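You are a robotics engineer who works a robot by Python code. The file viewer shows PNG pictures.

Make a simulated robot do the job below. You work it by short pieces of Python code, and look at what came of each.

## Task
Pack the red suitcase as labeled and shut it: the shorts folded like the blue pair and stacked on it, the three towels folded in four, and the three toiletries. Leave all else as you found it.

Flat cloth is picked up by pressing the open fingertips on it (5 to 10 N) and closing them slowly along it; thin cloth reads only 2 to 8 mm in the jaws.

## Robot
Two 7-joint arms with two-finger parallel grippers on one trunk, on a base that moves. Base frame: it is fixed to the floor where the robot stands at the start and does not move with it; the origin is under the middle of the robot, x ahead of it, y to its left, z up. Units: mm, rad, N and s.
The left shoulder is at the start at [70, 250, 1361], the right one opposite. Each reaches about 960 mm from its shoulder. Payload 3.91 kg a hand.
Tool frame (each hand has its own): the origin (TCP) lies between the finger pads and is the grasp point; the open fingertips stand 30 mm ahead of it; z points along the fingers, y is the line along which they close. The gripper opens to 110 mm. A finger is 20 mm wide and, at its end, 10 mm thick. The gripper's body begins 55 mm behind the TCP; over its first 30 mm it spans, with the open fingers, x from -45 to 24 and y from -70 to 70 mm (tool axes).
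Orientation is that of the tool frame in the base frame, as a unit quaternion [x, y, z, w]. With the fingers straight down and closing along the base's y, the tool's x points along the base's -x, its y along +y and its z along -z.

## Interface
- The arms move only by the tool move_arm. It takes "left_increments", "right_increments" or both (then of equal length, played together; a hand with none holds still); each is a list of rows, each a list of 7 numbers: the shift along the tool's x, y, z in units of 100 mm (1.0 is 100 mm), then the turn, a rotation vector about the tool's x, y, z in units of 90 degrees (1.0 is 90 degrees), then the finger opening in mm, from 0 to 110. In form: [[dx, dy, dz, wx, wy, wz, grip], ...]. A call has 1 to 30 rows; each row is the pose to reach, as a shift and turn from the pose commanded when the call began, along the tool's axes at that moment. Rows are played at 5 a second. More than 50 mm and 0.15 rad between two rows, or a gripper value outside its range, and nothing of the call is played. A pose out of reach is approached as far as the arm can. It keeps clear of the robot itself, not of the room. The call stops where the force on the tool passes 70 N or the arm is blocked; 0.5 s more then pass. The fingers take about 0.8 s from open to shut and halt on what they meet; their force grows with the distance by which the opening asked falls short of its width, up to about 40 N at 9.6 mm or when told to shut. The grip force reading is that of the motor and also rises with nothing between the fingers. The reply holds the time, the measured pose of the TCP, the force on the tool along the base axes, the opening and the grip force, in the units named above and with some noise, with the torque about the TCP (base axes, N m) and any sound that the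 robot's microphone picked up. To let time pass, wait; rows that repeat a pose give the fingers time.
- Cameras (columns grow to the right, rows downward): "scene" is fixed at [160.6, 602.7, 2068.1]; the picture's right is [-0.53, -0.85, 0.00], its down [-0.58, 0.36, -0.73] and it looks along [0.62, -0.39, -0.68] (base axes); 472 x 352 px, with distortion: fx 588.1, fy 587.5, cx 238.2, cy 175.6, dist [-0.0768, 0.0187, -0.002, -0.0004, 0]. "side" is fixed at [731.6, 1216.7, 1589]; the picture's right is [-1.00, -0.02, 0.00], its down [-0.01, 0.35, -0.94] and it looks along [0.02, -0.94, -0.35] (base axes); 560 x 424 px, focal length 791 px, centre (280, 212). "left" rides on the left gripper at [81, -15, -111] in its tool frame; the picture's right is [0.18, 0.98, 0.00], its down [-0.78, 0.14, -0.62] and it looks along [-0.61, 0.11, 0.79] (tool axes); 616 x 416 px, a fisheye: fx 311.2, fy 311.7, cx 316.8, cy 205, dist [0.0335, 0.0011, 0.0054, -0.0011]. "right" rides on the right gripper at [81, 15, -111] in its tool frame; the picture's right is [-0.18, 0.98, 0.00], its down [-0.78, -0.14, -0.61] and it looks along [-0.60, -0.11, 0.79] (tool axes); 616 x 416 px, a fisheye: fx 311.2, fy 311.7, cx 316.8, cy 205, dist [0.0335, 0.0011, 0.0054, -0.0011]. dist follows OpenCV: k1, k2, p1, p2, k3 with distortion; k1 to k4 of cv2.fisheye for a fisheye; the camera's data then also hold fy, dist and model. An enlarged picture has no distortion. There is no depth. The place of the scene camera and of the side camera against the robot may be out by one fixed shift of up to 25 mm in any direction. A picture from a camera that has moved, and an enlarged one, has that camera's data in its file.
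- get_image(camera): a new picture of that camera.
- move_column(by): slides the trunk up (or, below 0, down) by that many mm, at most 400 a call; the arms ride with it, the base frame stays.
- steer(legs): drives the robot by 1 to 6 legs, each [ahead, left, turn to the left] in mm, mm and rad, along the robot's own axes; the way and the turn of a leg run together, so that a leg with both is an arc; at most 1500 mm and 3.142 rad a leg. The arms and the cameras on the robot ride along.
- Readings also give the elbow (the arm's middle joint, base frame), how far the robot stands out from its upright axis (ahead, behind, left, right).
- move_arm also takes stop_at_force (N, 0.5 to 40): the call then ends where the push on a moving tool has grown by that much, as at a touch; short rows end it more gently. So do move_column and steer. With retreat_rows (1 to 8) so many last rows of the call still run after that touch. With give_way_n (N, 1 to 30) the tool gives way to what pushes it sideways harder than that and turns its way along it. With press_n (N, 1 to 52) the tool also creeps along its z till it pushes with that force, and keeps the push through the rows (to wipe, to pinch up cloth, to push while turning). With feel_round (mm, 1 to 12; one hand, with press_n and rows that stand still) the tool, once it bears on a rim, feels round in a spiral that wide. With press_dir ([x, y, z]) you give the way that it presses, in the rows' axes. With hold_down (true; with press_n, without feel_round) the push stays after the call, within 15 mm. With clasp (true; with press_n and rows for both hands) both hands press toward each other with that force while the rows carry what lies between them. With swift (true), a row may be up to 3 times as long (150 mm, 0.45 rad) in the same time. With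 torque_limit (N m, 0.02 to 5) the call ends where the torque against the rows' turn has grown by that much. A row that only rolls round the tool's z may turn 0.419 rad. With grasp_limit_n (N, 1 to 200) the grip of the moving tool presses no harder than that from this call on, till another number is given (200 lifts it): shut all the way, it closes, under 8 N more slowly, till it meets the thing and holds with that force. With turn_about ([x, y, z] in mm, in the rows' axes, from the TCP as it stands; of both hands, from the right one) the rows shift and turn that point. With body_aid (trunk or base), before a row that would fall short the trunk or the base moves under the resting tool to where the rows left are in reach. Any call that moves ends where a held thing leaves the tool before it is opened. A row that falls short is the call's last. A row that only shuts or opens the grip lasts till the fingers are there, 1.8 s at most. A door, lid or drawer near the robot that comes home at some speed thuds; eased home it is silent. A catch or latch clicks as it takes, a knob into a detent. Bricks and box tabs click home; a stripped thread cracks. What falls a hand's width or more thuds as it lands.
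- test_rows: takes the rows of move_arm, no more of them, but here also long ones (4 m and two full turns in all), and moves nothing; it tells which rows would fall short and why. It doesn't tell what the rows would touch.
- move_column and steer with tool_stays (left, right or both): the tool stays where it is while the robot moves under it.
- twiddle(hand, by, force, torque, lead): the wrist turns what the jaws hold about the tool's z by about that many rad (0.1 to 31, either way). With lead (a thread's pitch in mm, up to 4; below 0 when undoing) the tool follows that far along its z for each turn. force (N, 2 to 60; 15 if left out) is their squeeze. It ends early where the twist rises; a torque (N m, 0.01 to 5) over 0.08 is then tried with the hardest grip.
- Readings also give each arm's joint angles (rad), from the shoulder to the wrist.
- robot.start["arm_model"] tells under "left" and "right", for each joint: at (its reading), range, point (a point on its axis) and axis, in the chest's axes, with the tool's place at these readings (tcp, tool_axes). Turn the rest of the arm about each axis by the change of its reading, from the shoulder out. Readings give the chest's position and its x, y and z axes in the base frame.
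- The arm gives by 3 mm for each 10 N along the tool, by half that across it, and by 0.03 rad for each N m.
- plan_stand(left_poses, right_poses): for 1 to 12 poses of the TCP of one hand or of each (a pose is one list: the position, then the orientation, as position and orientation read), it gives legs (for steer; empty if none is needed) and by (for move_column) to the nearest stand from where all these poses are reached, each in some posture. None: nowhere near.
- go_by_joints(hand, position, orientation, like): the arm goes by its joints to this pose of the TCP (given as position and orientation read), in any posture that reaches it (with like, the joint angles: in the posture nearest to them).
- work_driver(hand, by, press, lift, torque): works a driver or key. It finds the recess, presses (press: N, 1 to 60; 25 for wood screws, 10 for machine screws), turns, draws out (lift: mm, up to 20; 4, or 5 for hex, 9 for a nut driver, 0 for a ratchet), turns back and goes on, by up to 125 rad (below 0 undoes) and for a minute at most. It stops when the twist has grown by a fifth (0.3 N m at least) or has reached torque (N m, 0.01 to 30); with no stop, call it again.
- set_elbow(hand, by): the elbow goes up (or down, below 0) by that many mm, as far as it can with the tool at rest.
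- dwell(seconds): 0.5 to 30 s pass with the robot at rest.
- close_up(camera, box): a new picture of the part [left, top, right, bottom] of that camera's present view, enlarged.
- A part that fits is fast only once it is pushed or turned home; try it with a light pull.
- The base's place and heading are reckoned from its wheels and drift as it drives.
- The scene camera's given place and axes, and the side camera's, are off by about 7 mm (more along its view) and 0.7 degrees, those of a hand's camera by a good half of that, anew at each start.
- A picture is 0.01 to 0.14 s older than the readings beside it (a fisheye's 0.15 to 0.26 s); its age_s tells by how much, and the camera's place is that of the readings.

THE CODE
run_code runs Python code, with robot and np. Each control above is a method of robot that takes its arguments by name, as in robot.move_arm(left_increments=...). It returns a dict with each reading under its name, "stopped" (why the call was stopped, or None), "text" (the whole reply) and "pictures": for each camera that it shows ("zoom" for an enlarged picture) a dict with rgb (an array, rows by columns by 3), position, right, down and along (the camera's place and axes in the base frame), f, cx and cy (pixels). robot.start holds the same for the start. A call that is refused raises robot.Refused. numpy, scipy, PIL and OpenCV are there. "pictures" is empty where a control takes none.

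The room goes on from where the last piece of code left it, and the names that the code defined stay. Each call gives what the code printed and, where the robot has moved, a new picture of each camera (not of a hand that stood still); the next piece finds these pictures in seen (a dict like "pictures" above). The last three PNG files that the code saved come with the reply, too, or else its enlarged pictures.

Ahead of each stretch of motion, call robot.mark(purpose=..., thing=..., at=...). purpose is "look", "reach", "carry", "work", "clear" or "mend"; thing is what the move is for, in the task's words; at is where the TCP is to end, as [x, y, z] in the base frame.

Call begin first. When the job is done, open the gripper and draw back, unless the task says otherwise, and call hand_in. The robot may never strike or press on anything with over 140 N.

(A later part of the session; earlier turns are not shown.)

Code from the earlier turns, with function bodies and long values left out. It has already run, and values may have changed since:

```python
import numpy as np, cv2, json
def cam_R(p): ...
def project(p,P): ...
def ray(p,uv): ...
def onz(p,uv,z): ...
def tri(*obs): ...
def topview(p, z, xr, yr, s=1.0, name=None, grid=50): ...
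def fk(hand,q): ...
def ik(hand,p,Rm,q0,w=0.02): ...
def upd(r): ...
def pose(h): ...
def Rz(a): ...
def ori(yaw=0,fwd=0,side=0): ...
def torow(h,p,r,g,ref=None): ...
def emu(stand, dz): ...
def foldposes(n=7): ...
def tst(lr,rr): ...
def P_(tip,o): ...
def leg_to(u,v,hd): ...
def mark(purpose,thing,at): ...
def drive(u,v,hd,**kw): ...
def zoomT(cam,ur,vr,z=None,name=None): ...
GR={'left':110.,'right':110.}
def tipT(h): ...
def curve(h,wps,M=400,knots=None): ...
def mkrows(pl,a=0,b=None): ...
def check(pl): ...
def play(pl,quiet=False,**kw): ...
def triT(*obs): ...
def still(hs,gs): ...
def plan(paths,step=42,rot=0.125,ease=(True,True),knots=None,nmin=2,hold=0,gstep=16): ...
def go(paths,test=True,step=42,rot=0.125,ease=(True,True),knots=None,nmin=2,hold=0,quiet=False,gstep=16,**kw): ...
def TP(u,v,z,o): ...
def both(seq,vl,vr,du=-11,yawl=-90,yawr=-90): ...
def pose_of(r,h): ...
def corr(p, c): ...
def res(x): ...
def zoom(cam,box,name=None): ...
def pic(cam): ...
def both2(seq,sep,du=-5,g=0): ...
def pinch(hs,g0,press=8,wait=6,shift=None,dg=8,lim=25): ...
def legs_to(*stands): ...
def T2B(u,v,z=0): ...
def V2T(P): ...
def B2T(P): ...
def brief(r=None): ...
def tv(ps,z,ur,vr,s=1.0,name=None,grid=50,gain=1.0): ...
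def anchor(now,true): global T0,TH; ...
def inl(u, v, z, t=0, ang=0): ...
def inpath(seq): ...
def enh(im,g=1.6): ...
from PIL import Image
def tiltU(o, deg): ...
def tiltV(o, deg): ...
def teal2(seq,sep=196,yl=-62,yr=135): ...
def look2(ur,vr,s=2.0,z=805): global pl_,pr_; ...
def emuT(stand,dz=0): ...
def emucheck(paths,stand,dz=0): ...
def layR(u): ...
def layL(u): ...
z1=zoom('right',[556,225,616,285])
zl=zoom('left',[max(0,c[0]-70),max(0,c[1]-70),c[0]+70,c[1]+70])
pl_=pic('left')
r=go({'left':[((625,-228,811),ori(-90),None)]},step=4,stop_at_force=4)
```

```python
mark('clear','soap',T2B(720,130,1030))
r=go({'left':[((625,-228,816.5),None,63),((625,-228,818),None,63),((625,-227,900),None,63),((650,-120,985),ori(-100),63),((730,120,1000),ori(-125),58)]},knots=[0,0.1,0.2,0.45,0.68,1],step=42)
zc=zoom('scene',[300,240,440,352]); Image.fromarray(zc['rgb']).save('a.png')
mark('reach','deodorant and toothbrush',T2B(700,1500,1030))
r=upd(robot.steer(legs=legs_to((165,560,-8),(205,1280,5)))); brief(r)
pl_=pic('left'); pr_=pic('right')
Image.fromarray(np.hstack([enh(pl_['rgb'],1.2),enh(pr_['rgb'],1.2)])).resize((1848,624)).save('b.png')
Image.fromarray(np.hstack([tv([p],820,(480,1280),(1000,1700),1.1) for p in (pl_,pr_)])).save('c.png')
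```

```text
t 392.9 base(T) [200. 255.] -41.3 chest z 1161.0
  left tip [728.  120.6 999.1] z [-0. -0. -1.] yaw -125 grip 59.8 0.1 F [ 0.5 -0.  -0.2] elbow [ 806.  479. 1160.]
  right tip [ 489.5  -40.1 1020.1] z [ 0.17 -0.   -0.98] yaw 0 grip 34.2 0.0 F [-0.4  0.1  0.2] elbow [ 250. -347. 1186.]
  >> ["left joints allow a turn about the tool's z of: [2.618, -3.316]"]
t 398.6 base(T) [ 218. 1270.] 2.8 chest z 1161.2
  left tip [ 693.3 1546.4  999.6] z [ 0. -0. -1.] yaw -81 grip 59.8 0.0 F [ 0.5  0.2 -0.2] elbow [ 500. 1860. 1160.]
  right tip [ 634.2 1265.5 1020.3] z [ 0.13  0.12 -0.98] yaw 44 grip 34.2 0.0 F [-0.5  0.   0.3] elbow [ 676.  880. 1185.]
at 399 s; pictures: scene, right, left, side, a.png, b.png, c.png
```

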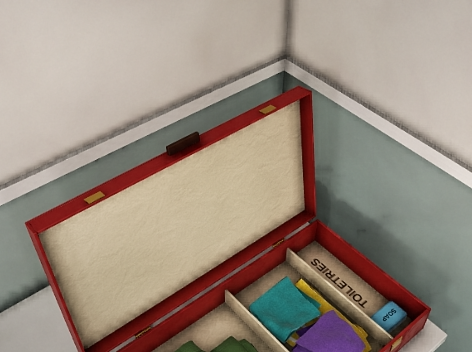

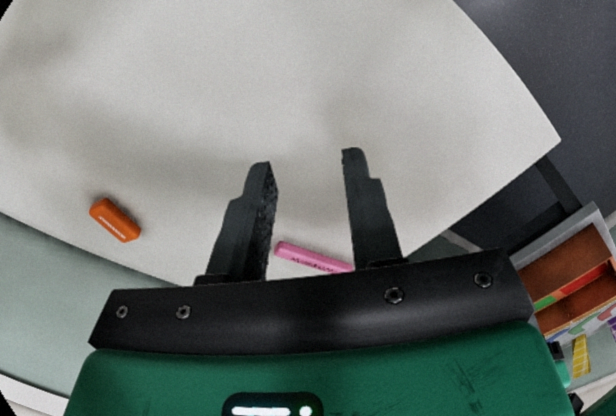

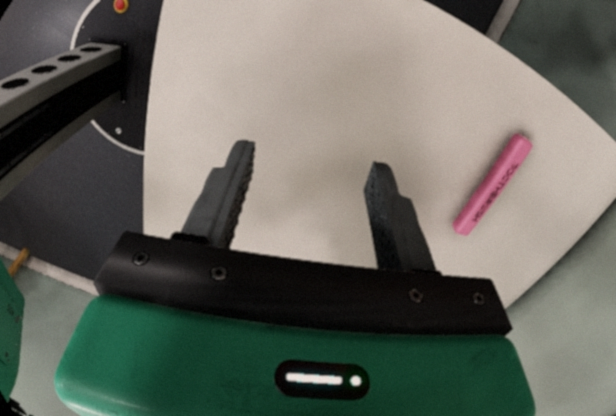

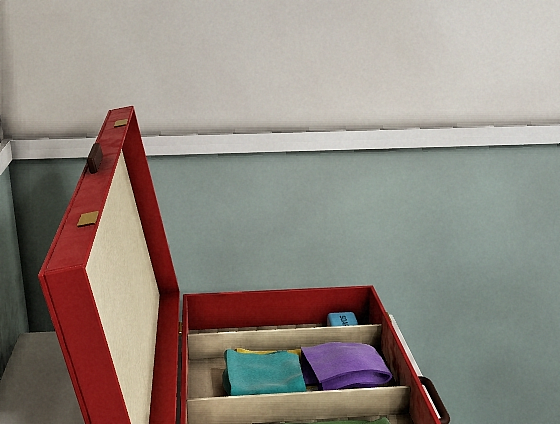

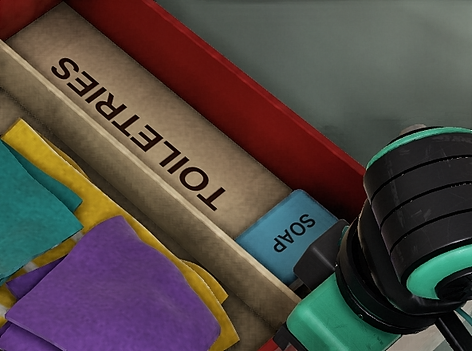

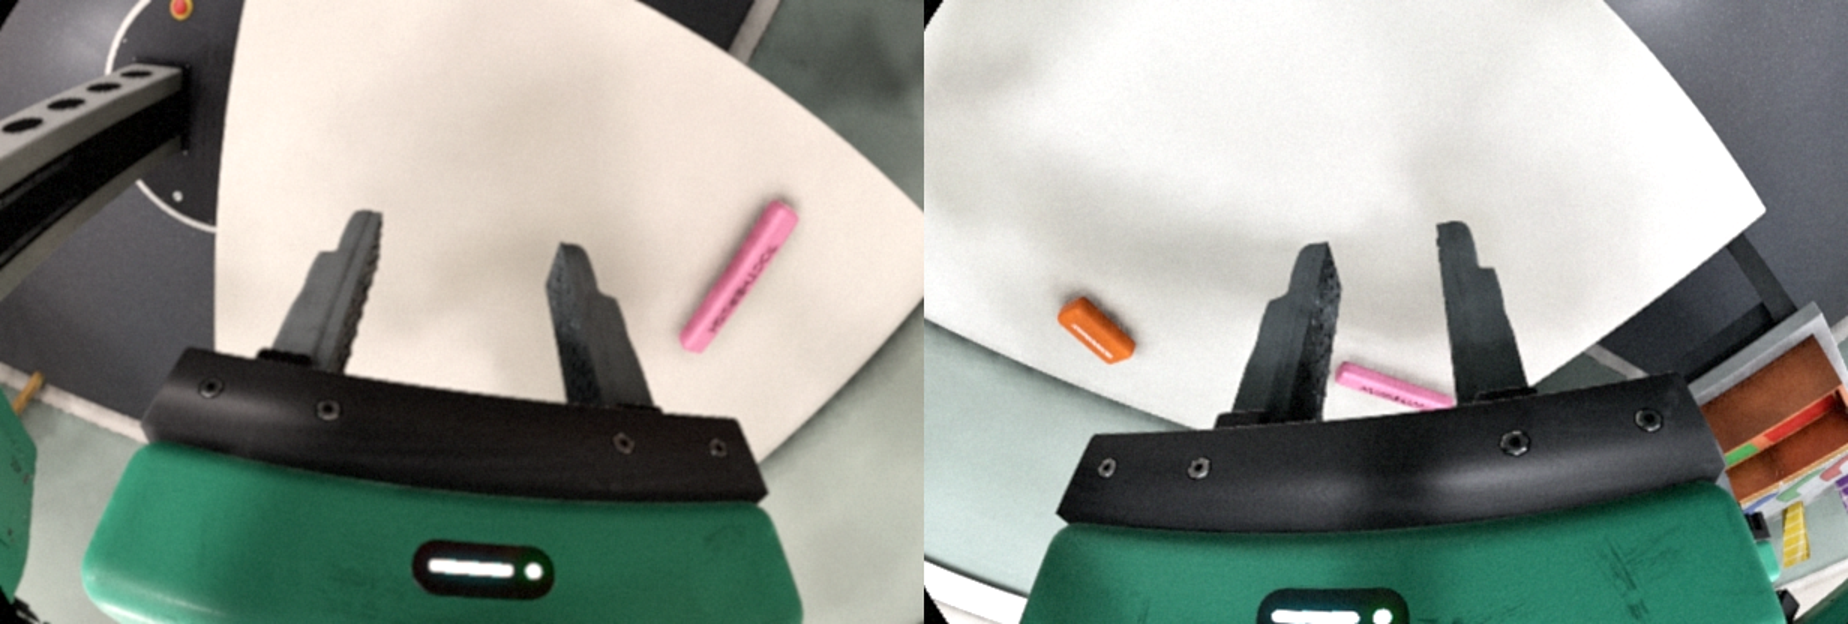

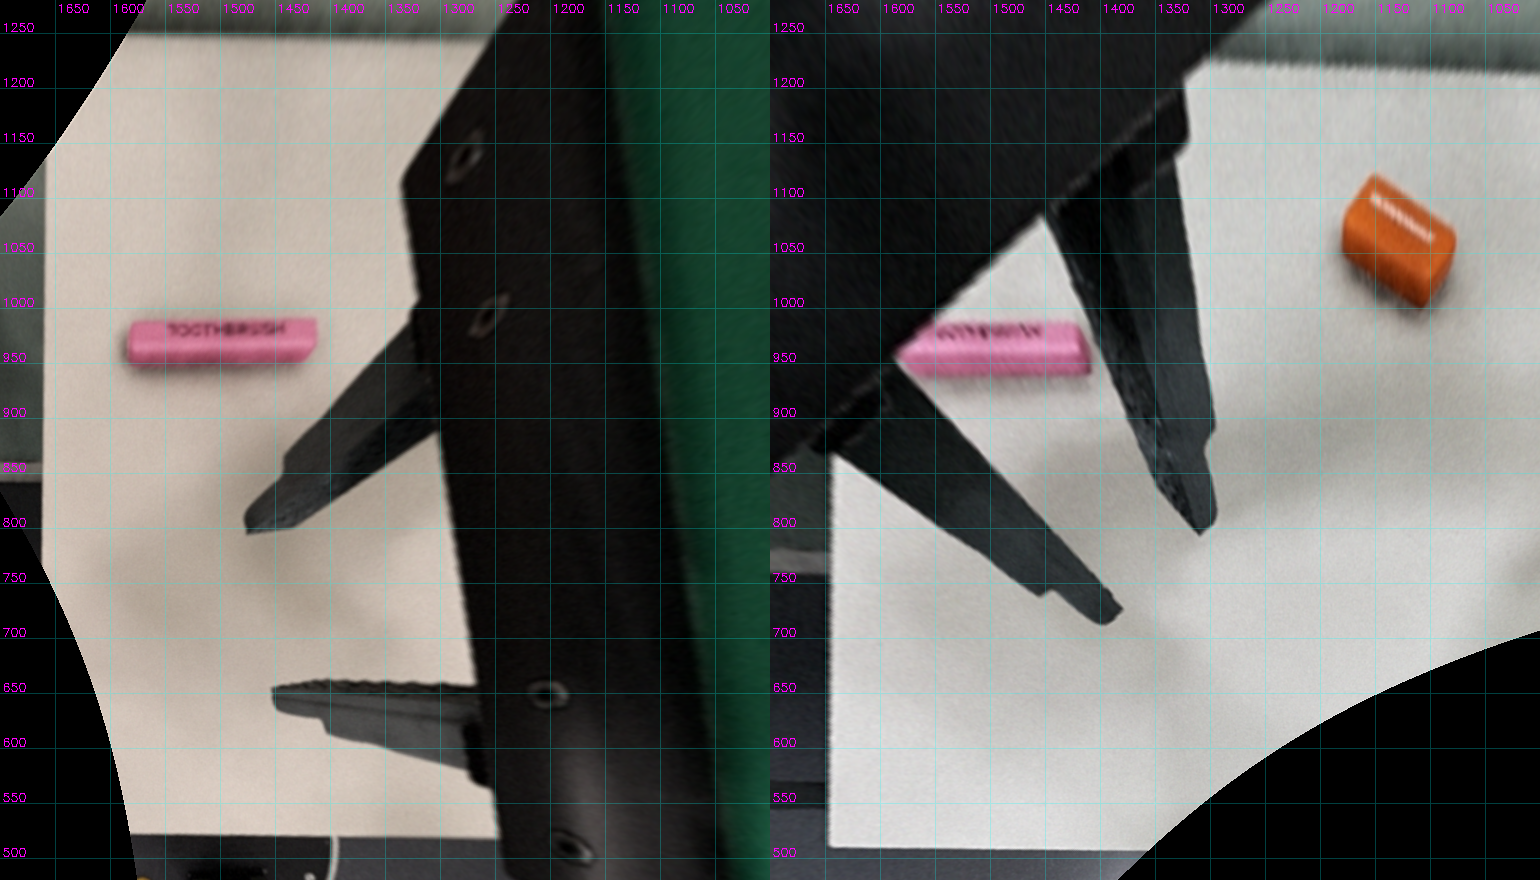

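```python
for f in (0,8,12,16,20):
    o=ori(56,f); print(f,tst(None,[torow('right',T2B(*t)-o.apply([0,0,30]),o,70) for t in ((1030,1110,900),(1064,1130,810))])[:130])
```

```text
0 right hand would fall short: row 2 (row 2: joint 4 at its end (1 is at the shoulder); short by 10.0 mm and 0.0 rad; the last pose 
8 every row is in reach
12 every row is in reach
16 every row is in reach
20 every row is in reach
at 399 s; pictures: scene, side
```

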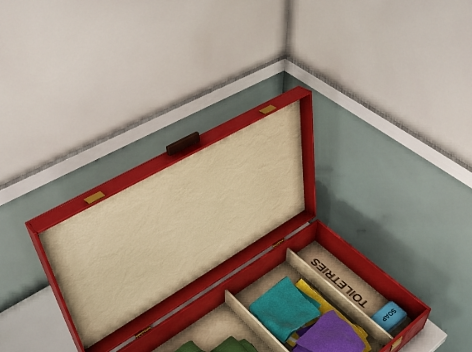

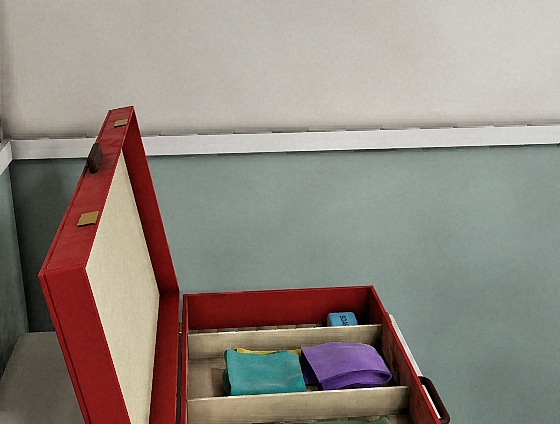

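```python
L0,R0=pl_,pr_
zL0=zoom('left',[440,120,550,245]); zR0=zoom('right',[80,185,150,255])
mark('reach','deodorant and toothbrush',T2B(1060,1130,840))
r=go({'left':[((955,1505,905),ori(-90,0),56)],'right':[((1040,1112,910),ori(56,12),72)]},step=46)
pl_=pic('left'); pr_=pic('right')
zl=zoom('left',[225,0,445,220]); zr=zoom('right',[225,30,405,210])
Image.fromarray(np.hstack([enh(z['rgb'],1.2) for z in (zl,zr)])).save('a.png')
Image.fromarray(np.vstack([tv([zl],z,(920,1020),(1390,1610),4,grid=10) for z in (803,828)])).save('b.png')
Image.fromarray(np.hstack([tv([zr],z,(990,1140),(1060,1210),4,grid=10) for z in (803,838)])).save('c.png')
```

```text
t 402.1 base(T) [ 218. 1270.] 2.8 chest z 1161.0
  left tip [ 955.1 1506.2  904.8] z [-0. -0. -1.] yaw -90 grip 57.0 0.1 F [0.5 0.3 0.4] elbow [ 635. 1703. 1123.]
  right tip [1040.6 1113.7  910.1] z [ 0.12  0.17 -0.98] yaw 56 grip 72.3 0.0 F [-0.6  0.   0.2] elbow [ 683.  901. 1125.]
  >> ["left joints allow a turn about the tool's z of: [1.92, -4.014]", "right joints allow a turn about the tool's z of: [3.491, -2.443]"]
at 402 s; pictures: scene, right, left, side, a.png, b.png, c.png
```

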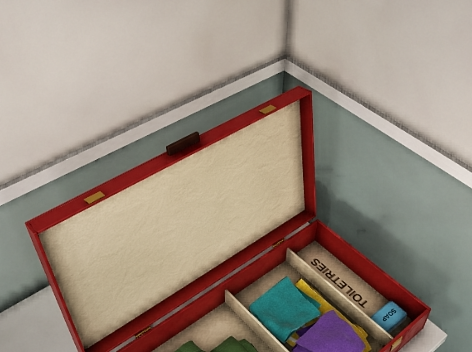

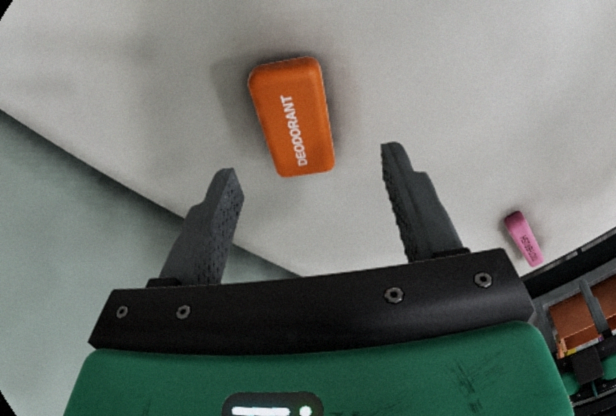

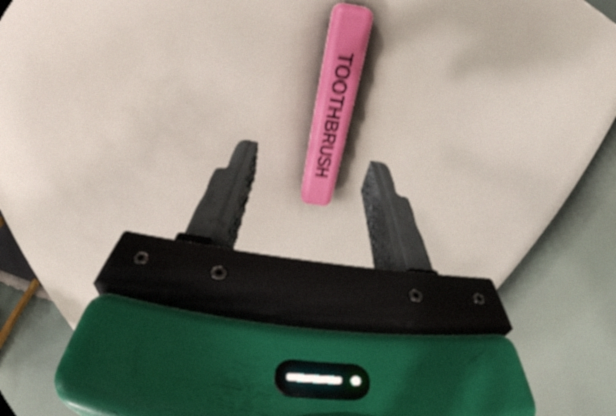

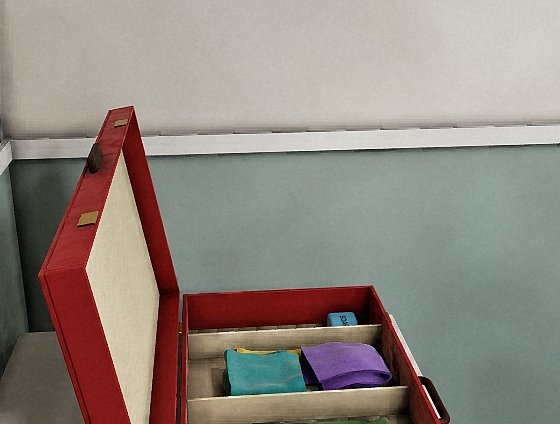

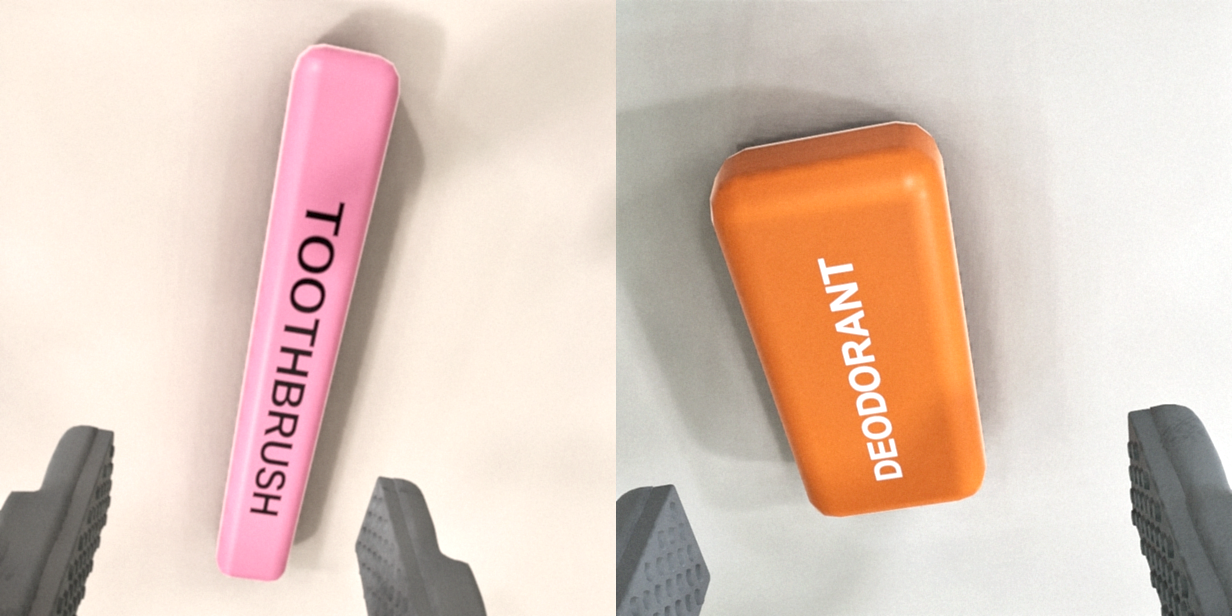

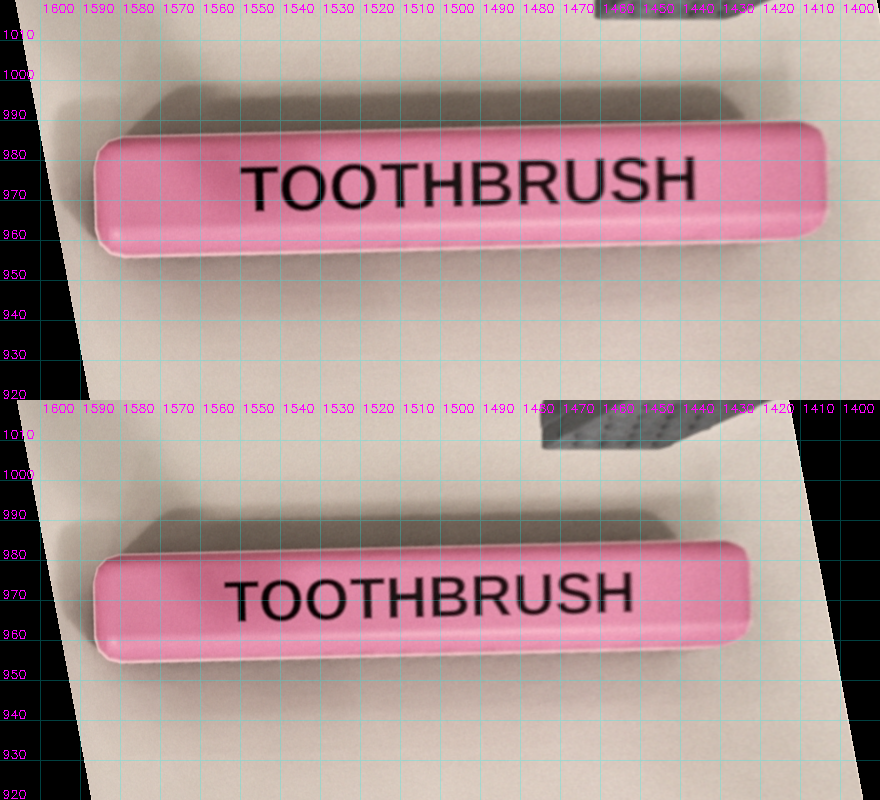

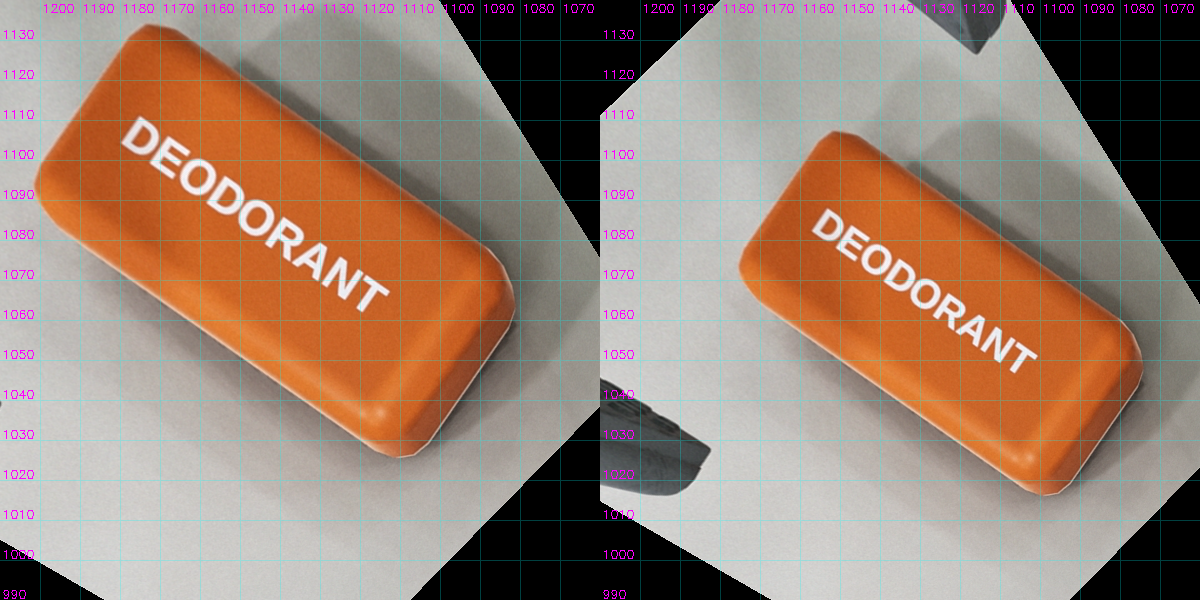

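```python
print(triT((zr,(862-616,375)),(zR0,(305,325))))
r=go({'left':[((969,1505,860),ori(-88.7,0),52),((970,1505,809),ori(-88.7,0),46)],'right':[((1063,1124,865),ori(56,12),70),((1069,1131,812),ori(56,12),66)]},step=32)
r=upd(robot.move_arm(left_increments=[[0,0,0,0,0,0,g] for g in (32,18,5)],right_increments=[[0,0,0,0,0,0,g] for g in (52,38,25)],grasp_limit_n=20)); GR['left']=5.; GR['right']=25.; brief(r)
```

```text
(array([1068.4, 1128.3,  826. ]), [5.5, 5.5])
t 404.3 base(T) [ 218. 1270.] 2.8 chest z 1160.8
  left tip [ 970.  1505.5  809.1] z [-0.  0. -1.] yaw -89 grip 45.8 0.1 F [0.5 0.1 0. ] elbow [ 640. 1677. 1080.]
  right tip [1068.5 1131.8  812.3] z [ 0.12  0.18 -0.98] yaw 56 grip 66.6 0.0 F [-0.5  0.   0.2] elbow [ 692.  967. 1079.]
  >> ["left joints allow a turn about the tool's z of: [1.92, -4.014]", "right joints allow a turn about the tool's z of: [3.665, -2.269]"]
t 405.9 base(T) [ 218. 1270.] 2.8 chest z 1160.7
  left tip [ 969.8 1505.5  808.8] z [-0.01  0.   -1.  ] yaw -89 grip 27.2 17.9 F [ 0.6 -0.   0.1] elbow [ 641. 1676. 1080.]
  right tip [1068.6 1130.8  812.1] z [ 0.11  0.18 -0.98] yaw 56 grip 51.5 19.1 F [-0.5  0.1  0.2] elbow [ 692.  967. 1078.]
at 406 s; pictures: scene, right, left, side
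```

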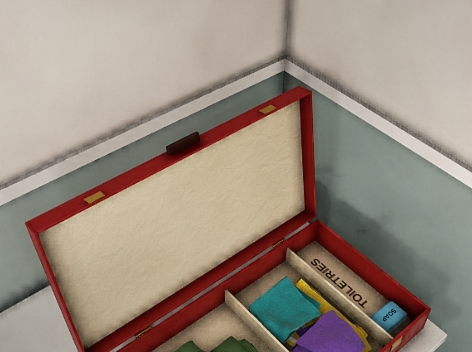

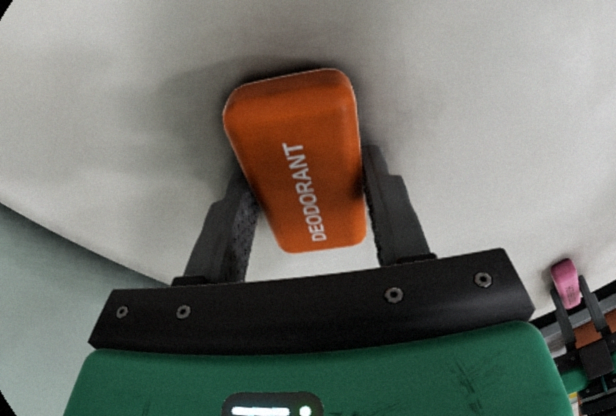

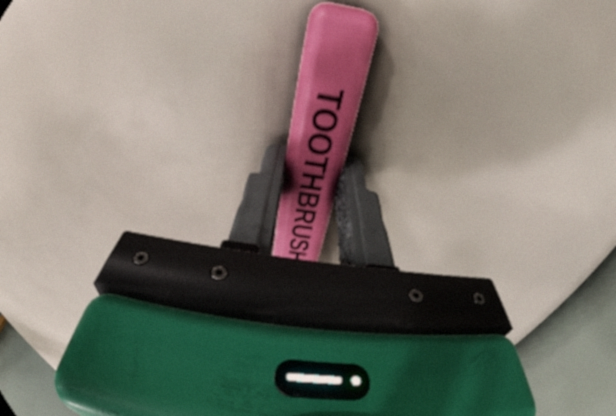

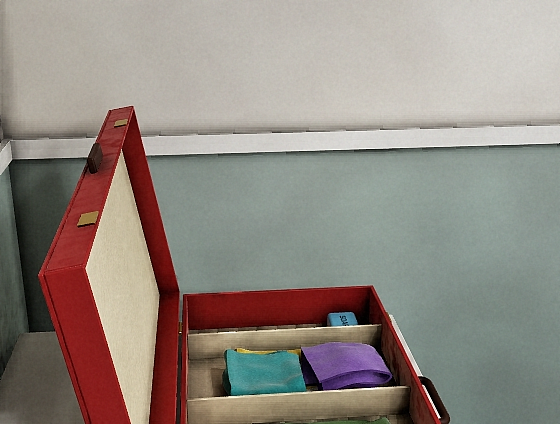

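```python
pl_=pic('left'); pr_=pic('right')
Image.fromarray(np.hstack([tv([pr_],z,(990,1140),(1060,1210),4,grid=10) for z in (806,830)])).save('a.png')
mark('carry','deodorant and toothbrush',T2B(650,-150,1010))
r=go({'left':[((965,1506,860),None,None),((840,1545,950),ori(-25),None),((715,1565,985),ori(44),None)],
      'right':[((1062,1131,865),None,None),((950,1210,950),ori(50,12),None),((815,1295,985),ori(45,12),None)]},step=46,rot=0.14,knots=[0,0.14,0.57,1])
r=upd(robot.steer(legs=legs_to((165,560,-10),(205,245,-42)))); brief(r)
pl_=pic('left'); pr_=pic('right')
Image.fromarray(np.hstack([enh(pl_['rgb'],1.4),enh(pr_['rgb'],1.4)])).resize((1848,624)).save('b.png')
a=tv([pl_],887,(480,1000),(-340,460),1.15,gain=1.4); b=tv([pr_],887,(480,1000),(-340,460),1.15,gain=1.4)
Image.fromarray(np.hstack([a,b])).save('c.png')
```

```text
t 410.9 base(T) [ 218. 1270.] 2.8 chest z 1160.4
  left tip [ 714.  1565.   983.5] z [ 0.01  0.   -1.  ] yaw 44 grip 27.2 17.7 F [ 0.4  0.3 -0.3] elbow [ 496. 1861. 1143.]
  right tip [ 814.5 1296.2  985.5] z [ 0.15  0.15 -0.98] yaw 45 grip 51.5 19.2 F [-0.4  0.  -0.7] elbow [ 686.  906. 1155.]
  >> ["left joints allow a turn about the tool's z of: [4.712, -1.222]", "right joints allow a turn about the tool's z of: [2.443, -3.491]"]
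t 416.9 base(T) [210. 272.] -42.6 chest z 1160.2
  left tip [760.8 123.3 983.6] z [ 0.01 -0.   -1.  ] yaw -1 grip 27.2 17.6 F [0.1 0.3 0. ] elbow [ 821.  486. 1143.]
  right tip [ 638.9 -136.6  984.4] z [ 0.21 -0.   -0.98] yaw -1 grip 51.5 19.2 F [-0.1  0.4 -0.6] elbow [ 271. -316. 1155.]
at 417 s; pictures: scene, right, left, side, a.png, b.png, c.png
```

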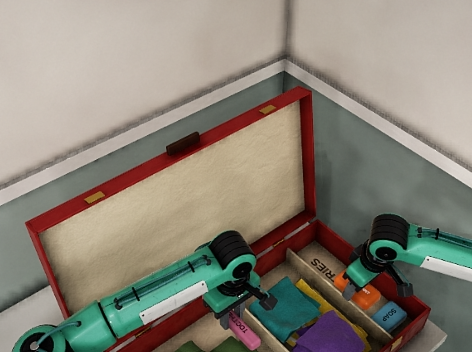

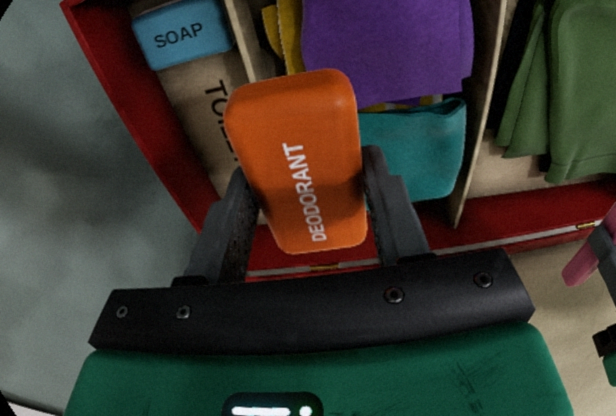

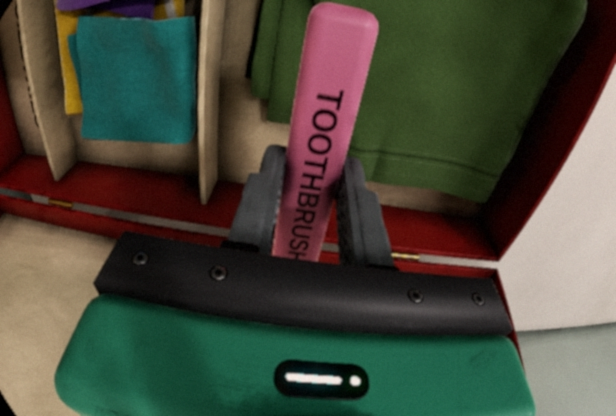

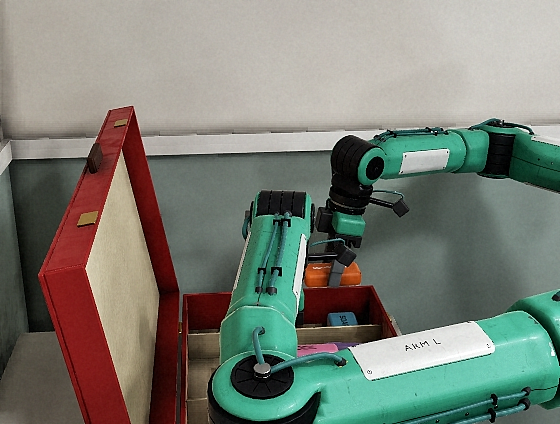

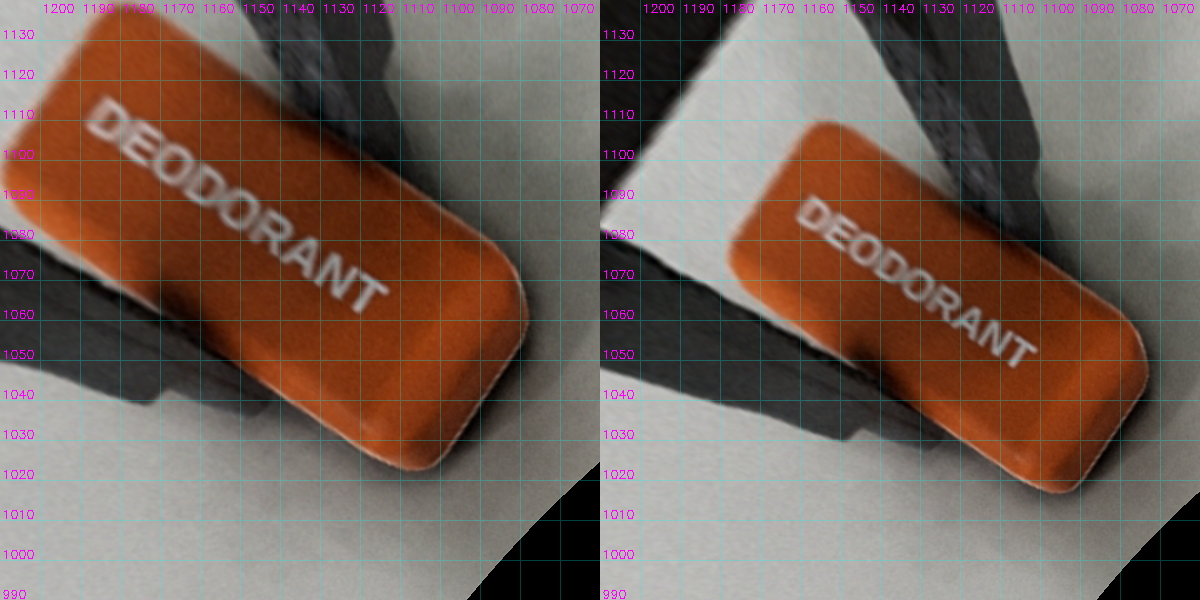

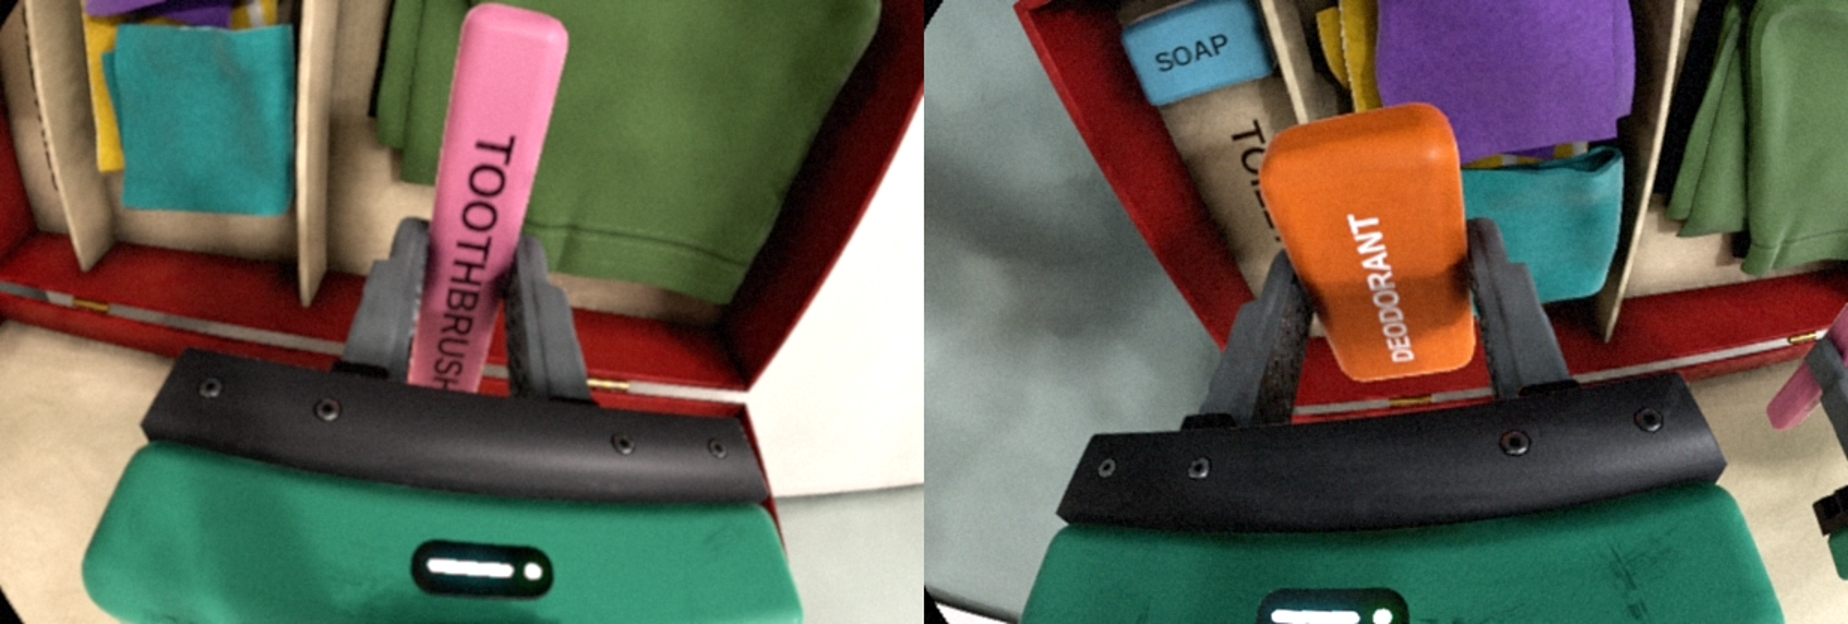

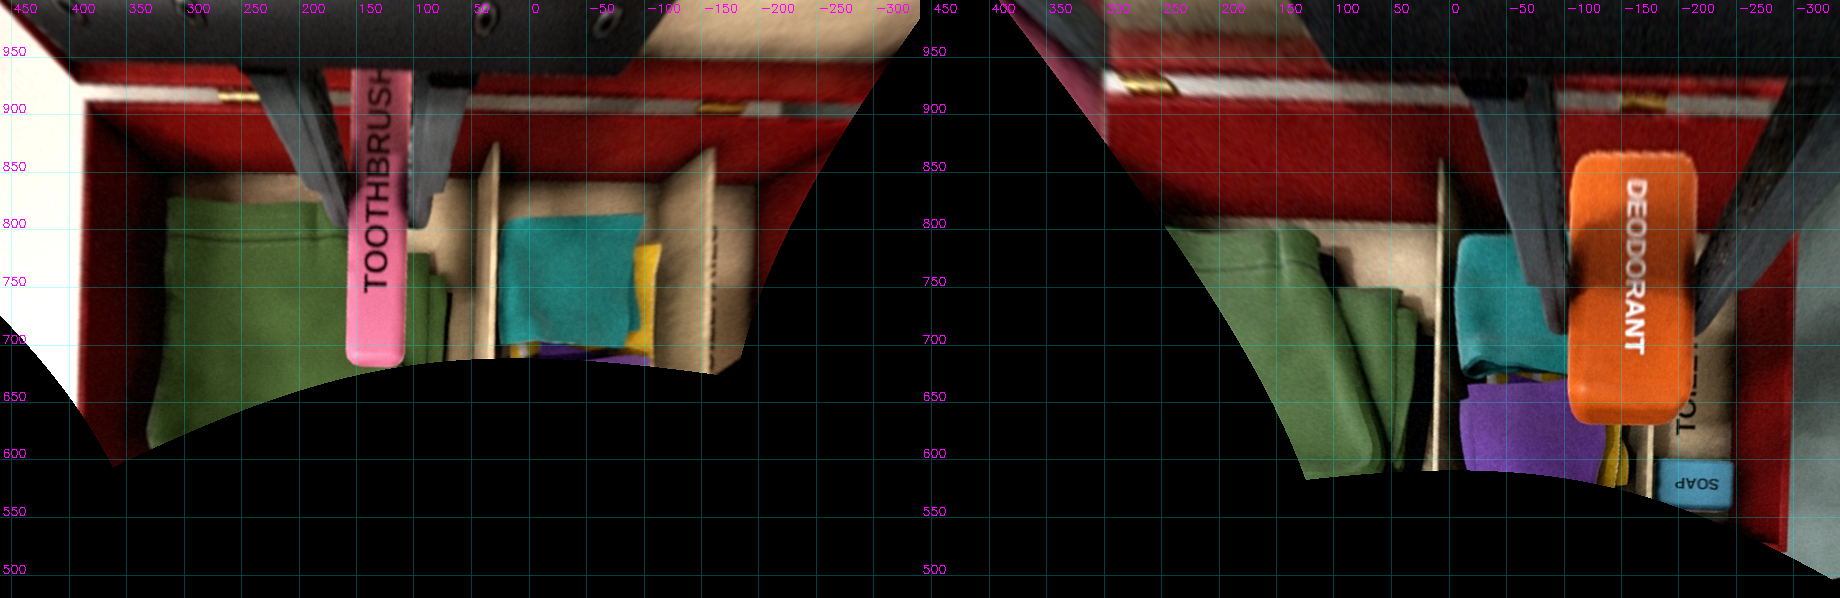

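```python
anchor([(519,-293),(913,387)],[(556,-286),(928,410)]); brief()
mark('carry','deodorant',T2B(690,-228,850))
r=go({'right':[((712,-226,925),ori(0,12),None)]},step=36)
pr_=pic('right')
Image.fromarray(enh(pr_['rgb'],1.5)).resize((1232,832)).save('a.png')
Image.fromarray(np.hstack([tv([pr_],z,(560,960),(-330,-120),2.4,grid=20,gain=1.5) for z in (812,858,888)])).save('b.png')
```

```text
TH 0.0274 T0 [-69.5  11.7   0. ] res [array([0.8, 1.4]), array([-0.8, -1.4])]
t 416.9 base(T) [228. 270.] -40.6 chest z 1160.2
  left tip [784.1 139.8 983.6] z [ 0.01 -0.   -1.  ] yaw 0 grip 27.2 17.6 F [0.1 0.3 0. ] elbow [ 832.  505. 1143.]
  right tip [ 671.3 -124.1  984.4] z [ 0.21  0.01 -0.98] yaw 1 grip 51.5 19.2 F [-0.1  0.4 -0.6] elbow [ 310. -316. 1155.]
t 418.4 base(T) [228. 270.] -40.5 chest z 1161.4
  left tip [783.9 140.7 983.8] z [ 0.01 -0.   -1.  ] yaw 0 grip 27.2 17.7 F [-0.  -0.2 -0.3] elbow [ 831.  506. 1144.]
  right tip [ 711.9 -225.3  925.6] z [ 0.2  -0.   -0.98] yaw 0 grip 51.5 18.8 F [-0.2  0.3 -0.5] elbow [ 305. -317. 1126.]
  >> ["right joints allow a turn about the tool's z of: [2.967, -3.316]"]
at 418 s; pictures: scene, right, side, a.png, b.png
```

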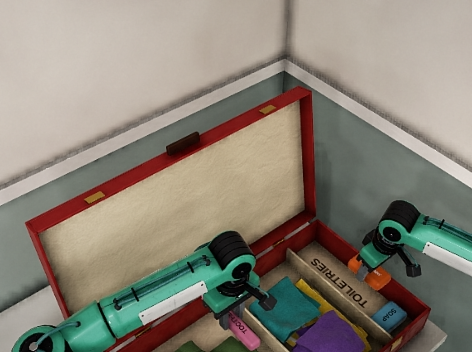

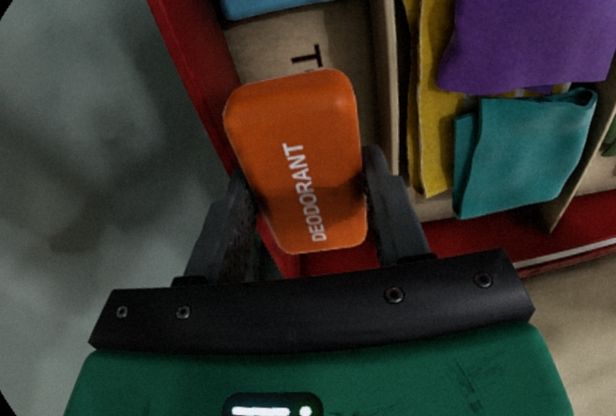

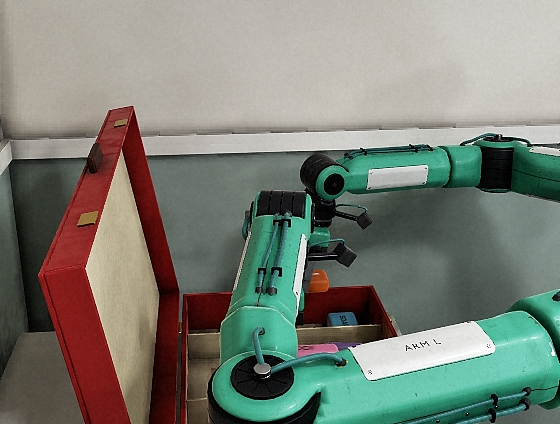

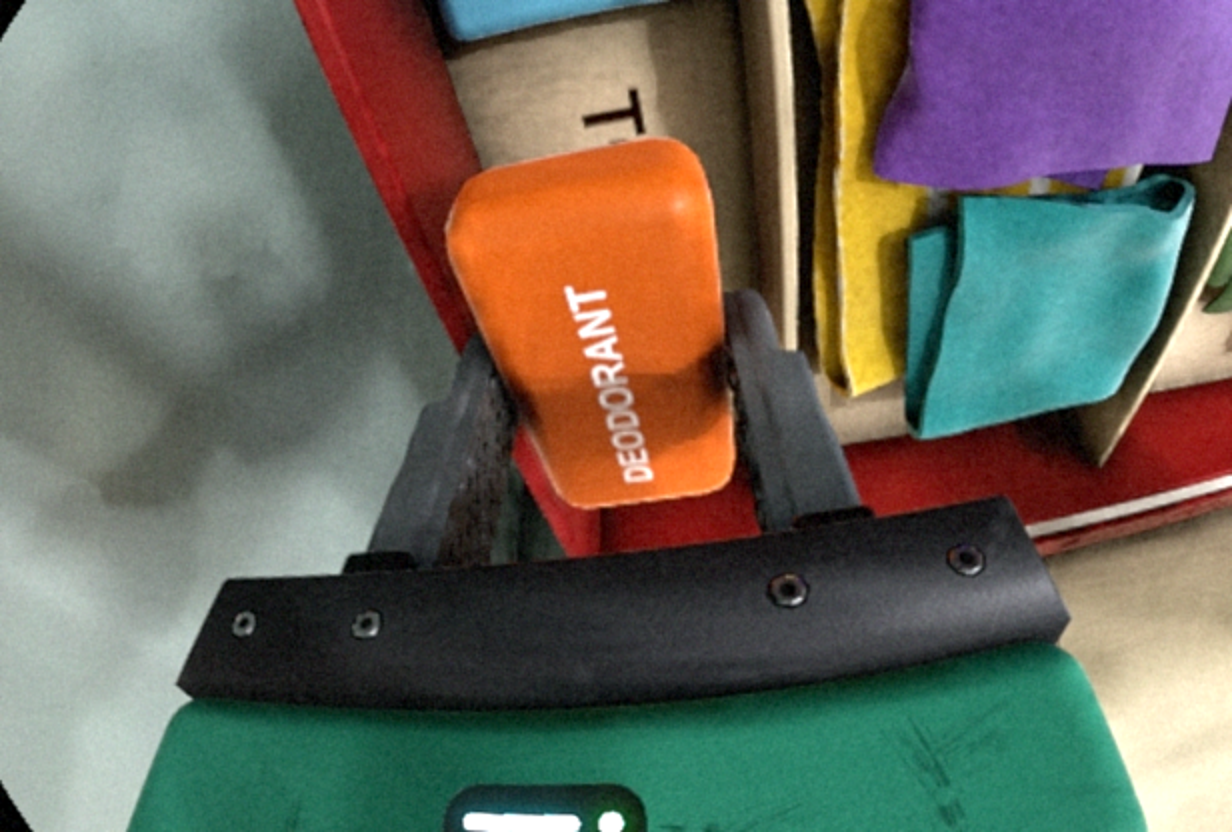

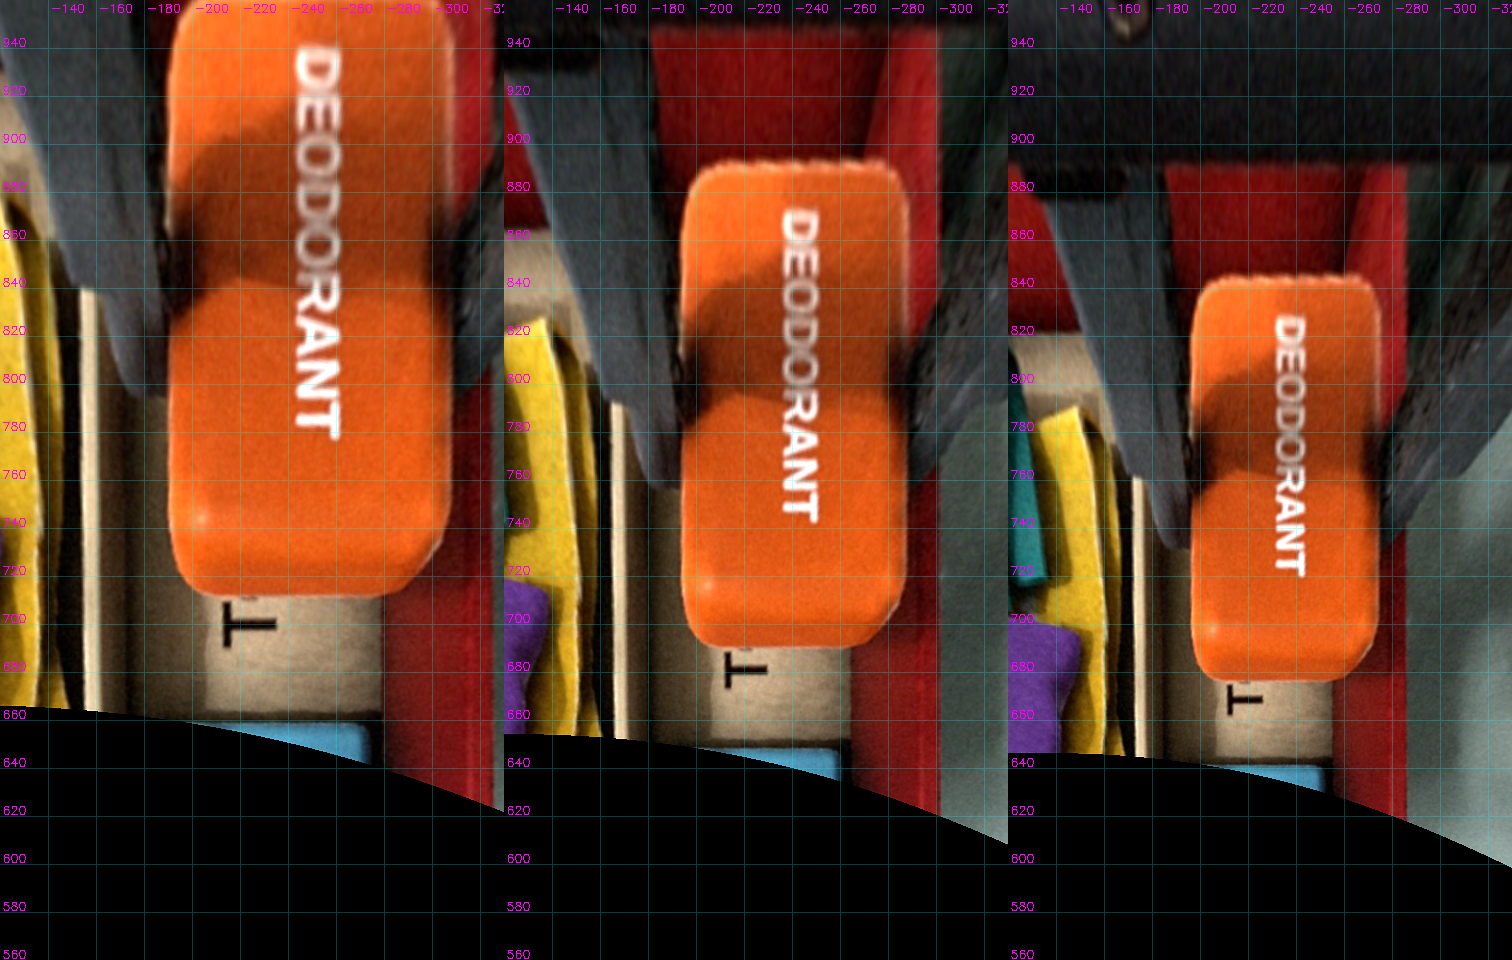

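```python
r=go({'right':[((709,-225.5,880),ori(0,12),None),((708,-225.5,829),ori(0,12),None)]},step=24)
r=go({'right':[((700,-225.5,824.5),ori(0,12),None),((686,-225.5,823.5),ori(0,12),None),((686,-225.5,816),ori(0,12),None)]},step=5,stop_at_force=5)
zc=zoom('scene',[320,240,440,352]); Image.fromarray(enh(zc['rgb'],1.4)).save('a.png')
```

```text
t 420.0 base(T) [228. 270.] -40.5 chest z 1160.0
  left tip [783.9 140.7 983.5] z [ 0.01 -0.   -1.  ] yaw 0 grip 27.2 18.1 F [-0.2 -0.2 -0.3] elbow [ 832.  506. 1143.]
  right tip [ 709.1 -225.1  828.6] z [ 0.21 -0.   -0.98] yaw 0 grip 51.5 18.5 F [-0.3  0.4 -0.5] elbow [ 300. -312. 1079.]
  >> ["right joints allow a turn about the tool's z of: [2.793, -3.316]"]
STOPPED: stopped in row 8 (right hand): the force on the tool changed by as much as was asked; the commanded pose now lies on the row's line, as far along as the tool got
t 422.2 base(T) [228. 270.] -40.5 chest z 1159.9
  left tip [784.  140.7 983.4] z [ 0.01 -0.   -1.  ] yaw 0 grip 27.2 16.9 F [ 0.3 -0.1 -0.4] elbow [ 832.  506. 1142.]
  right tip [ 686.  -226.1  818.9] z [ 0.21 -0.   -0.98] yaw 0 grip 51.5 18.6 F [0.4 1.  0.4] elbow [ 281. -321. 1073.]
  >> ["right joints allow a turn about the tool's z of: [2.793, -3.316]", "stopped in row 8 (right hand): the force on the tool changed by as much as was asked; the commanded pose now lies on the row's line, as far along as the tool got"]
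at 422 s; pictures: scene, right, side, a.png
```

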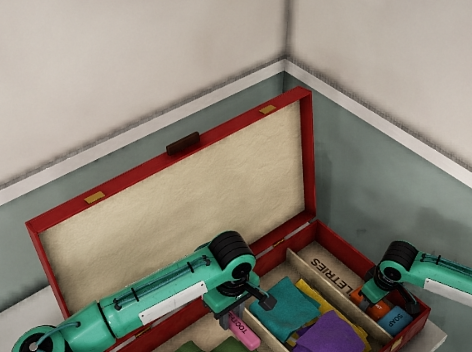

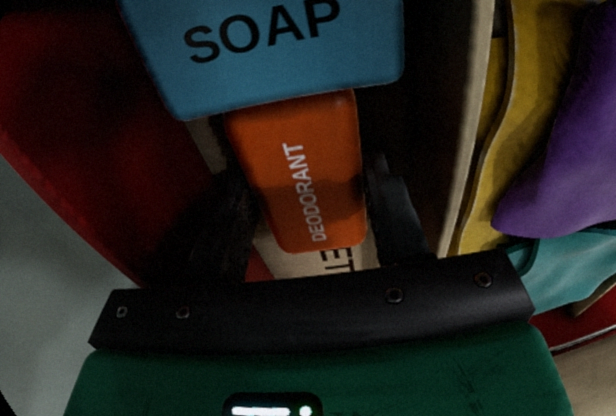

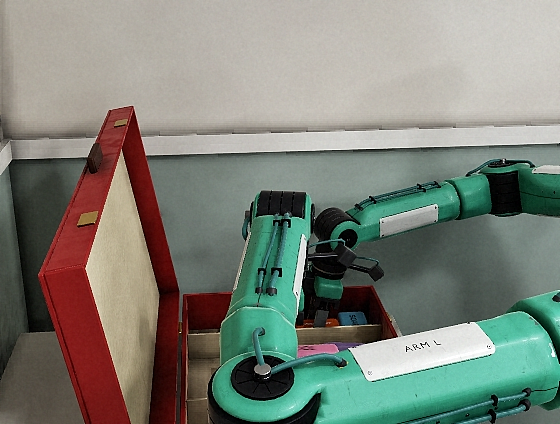

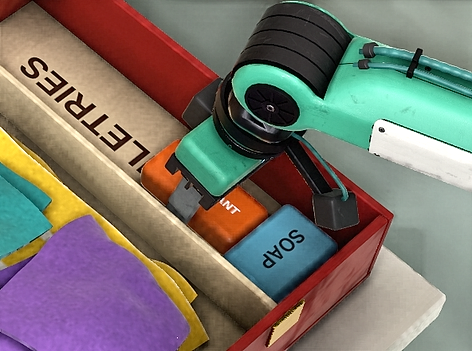

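```python
for v in (-226,-218):
    o=ori(0); print(v,tst([torow('left',T2B(*t)-o.apply([0,0,30]),o,5) for t in ((830,v,930),(833,v,814))],None)[:200])
mark('clear','deodorant',T2B(510,-40,1050))
r=go({'right':[((686,-226,819.5),None,60),((686,-226,821),None,60),((680,-225,900),None,60),((620,-170,985),ori(0,12),55),((505,-40,1025),ori(0,14),40)]},knots=[0,0.1,0.2,0.47,0.72,1],step=42)
pr_=pic('right'); zc=zoom('scene',[300,230,440,352]); Image.fromarray(enh(zc['rgb'],1.4)).save('a.png')
```

```text
-226 every row is in reach
-218 every row is in reach
t 425.3 base(T) [228. 270.] -40.5 chest z 1162.4
  left tip [783.8 140.6 983.9] z [ 0.01 -0.   -1.  ] yaw 0 grip 27.2 17.0 F [ 0.4 -0.6 -0.1] elbow [ 831.  505. 1144.]
  right tip [ 504.6  -40.  1025.7] z [ 0.24  0.   -0.97] yaw 0 grip 40.6 0.0 F [-0.4  0.2  0.5] elbow [ 248. -344. 1178.]
  >> ["right joints allow a turn about the tool's z of: [1.92, -4.014]"]
at 425 s; pictures: scene, right, side, a.png
```

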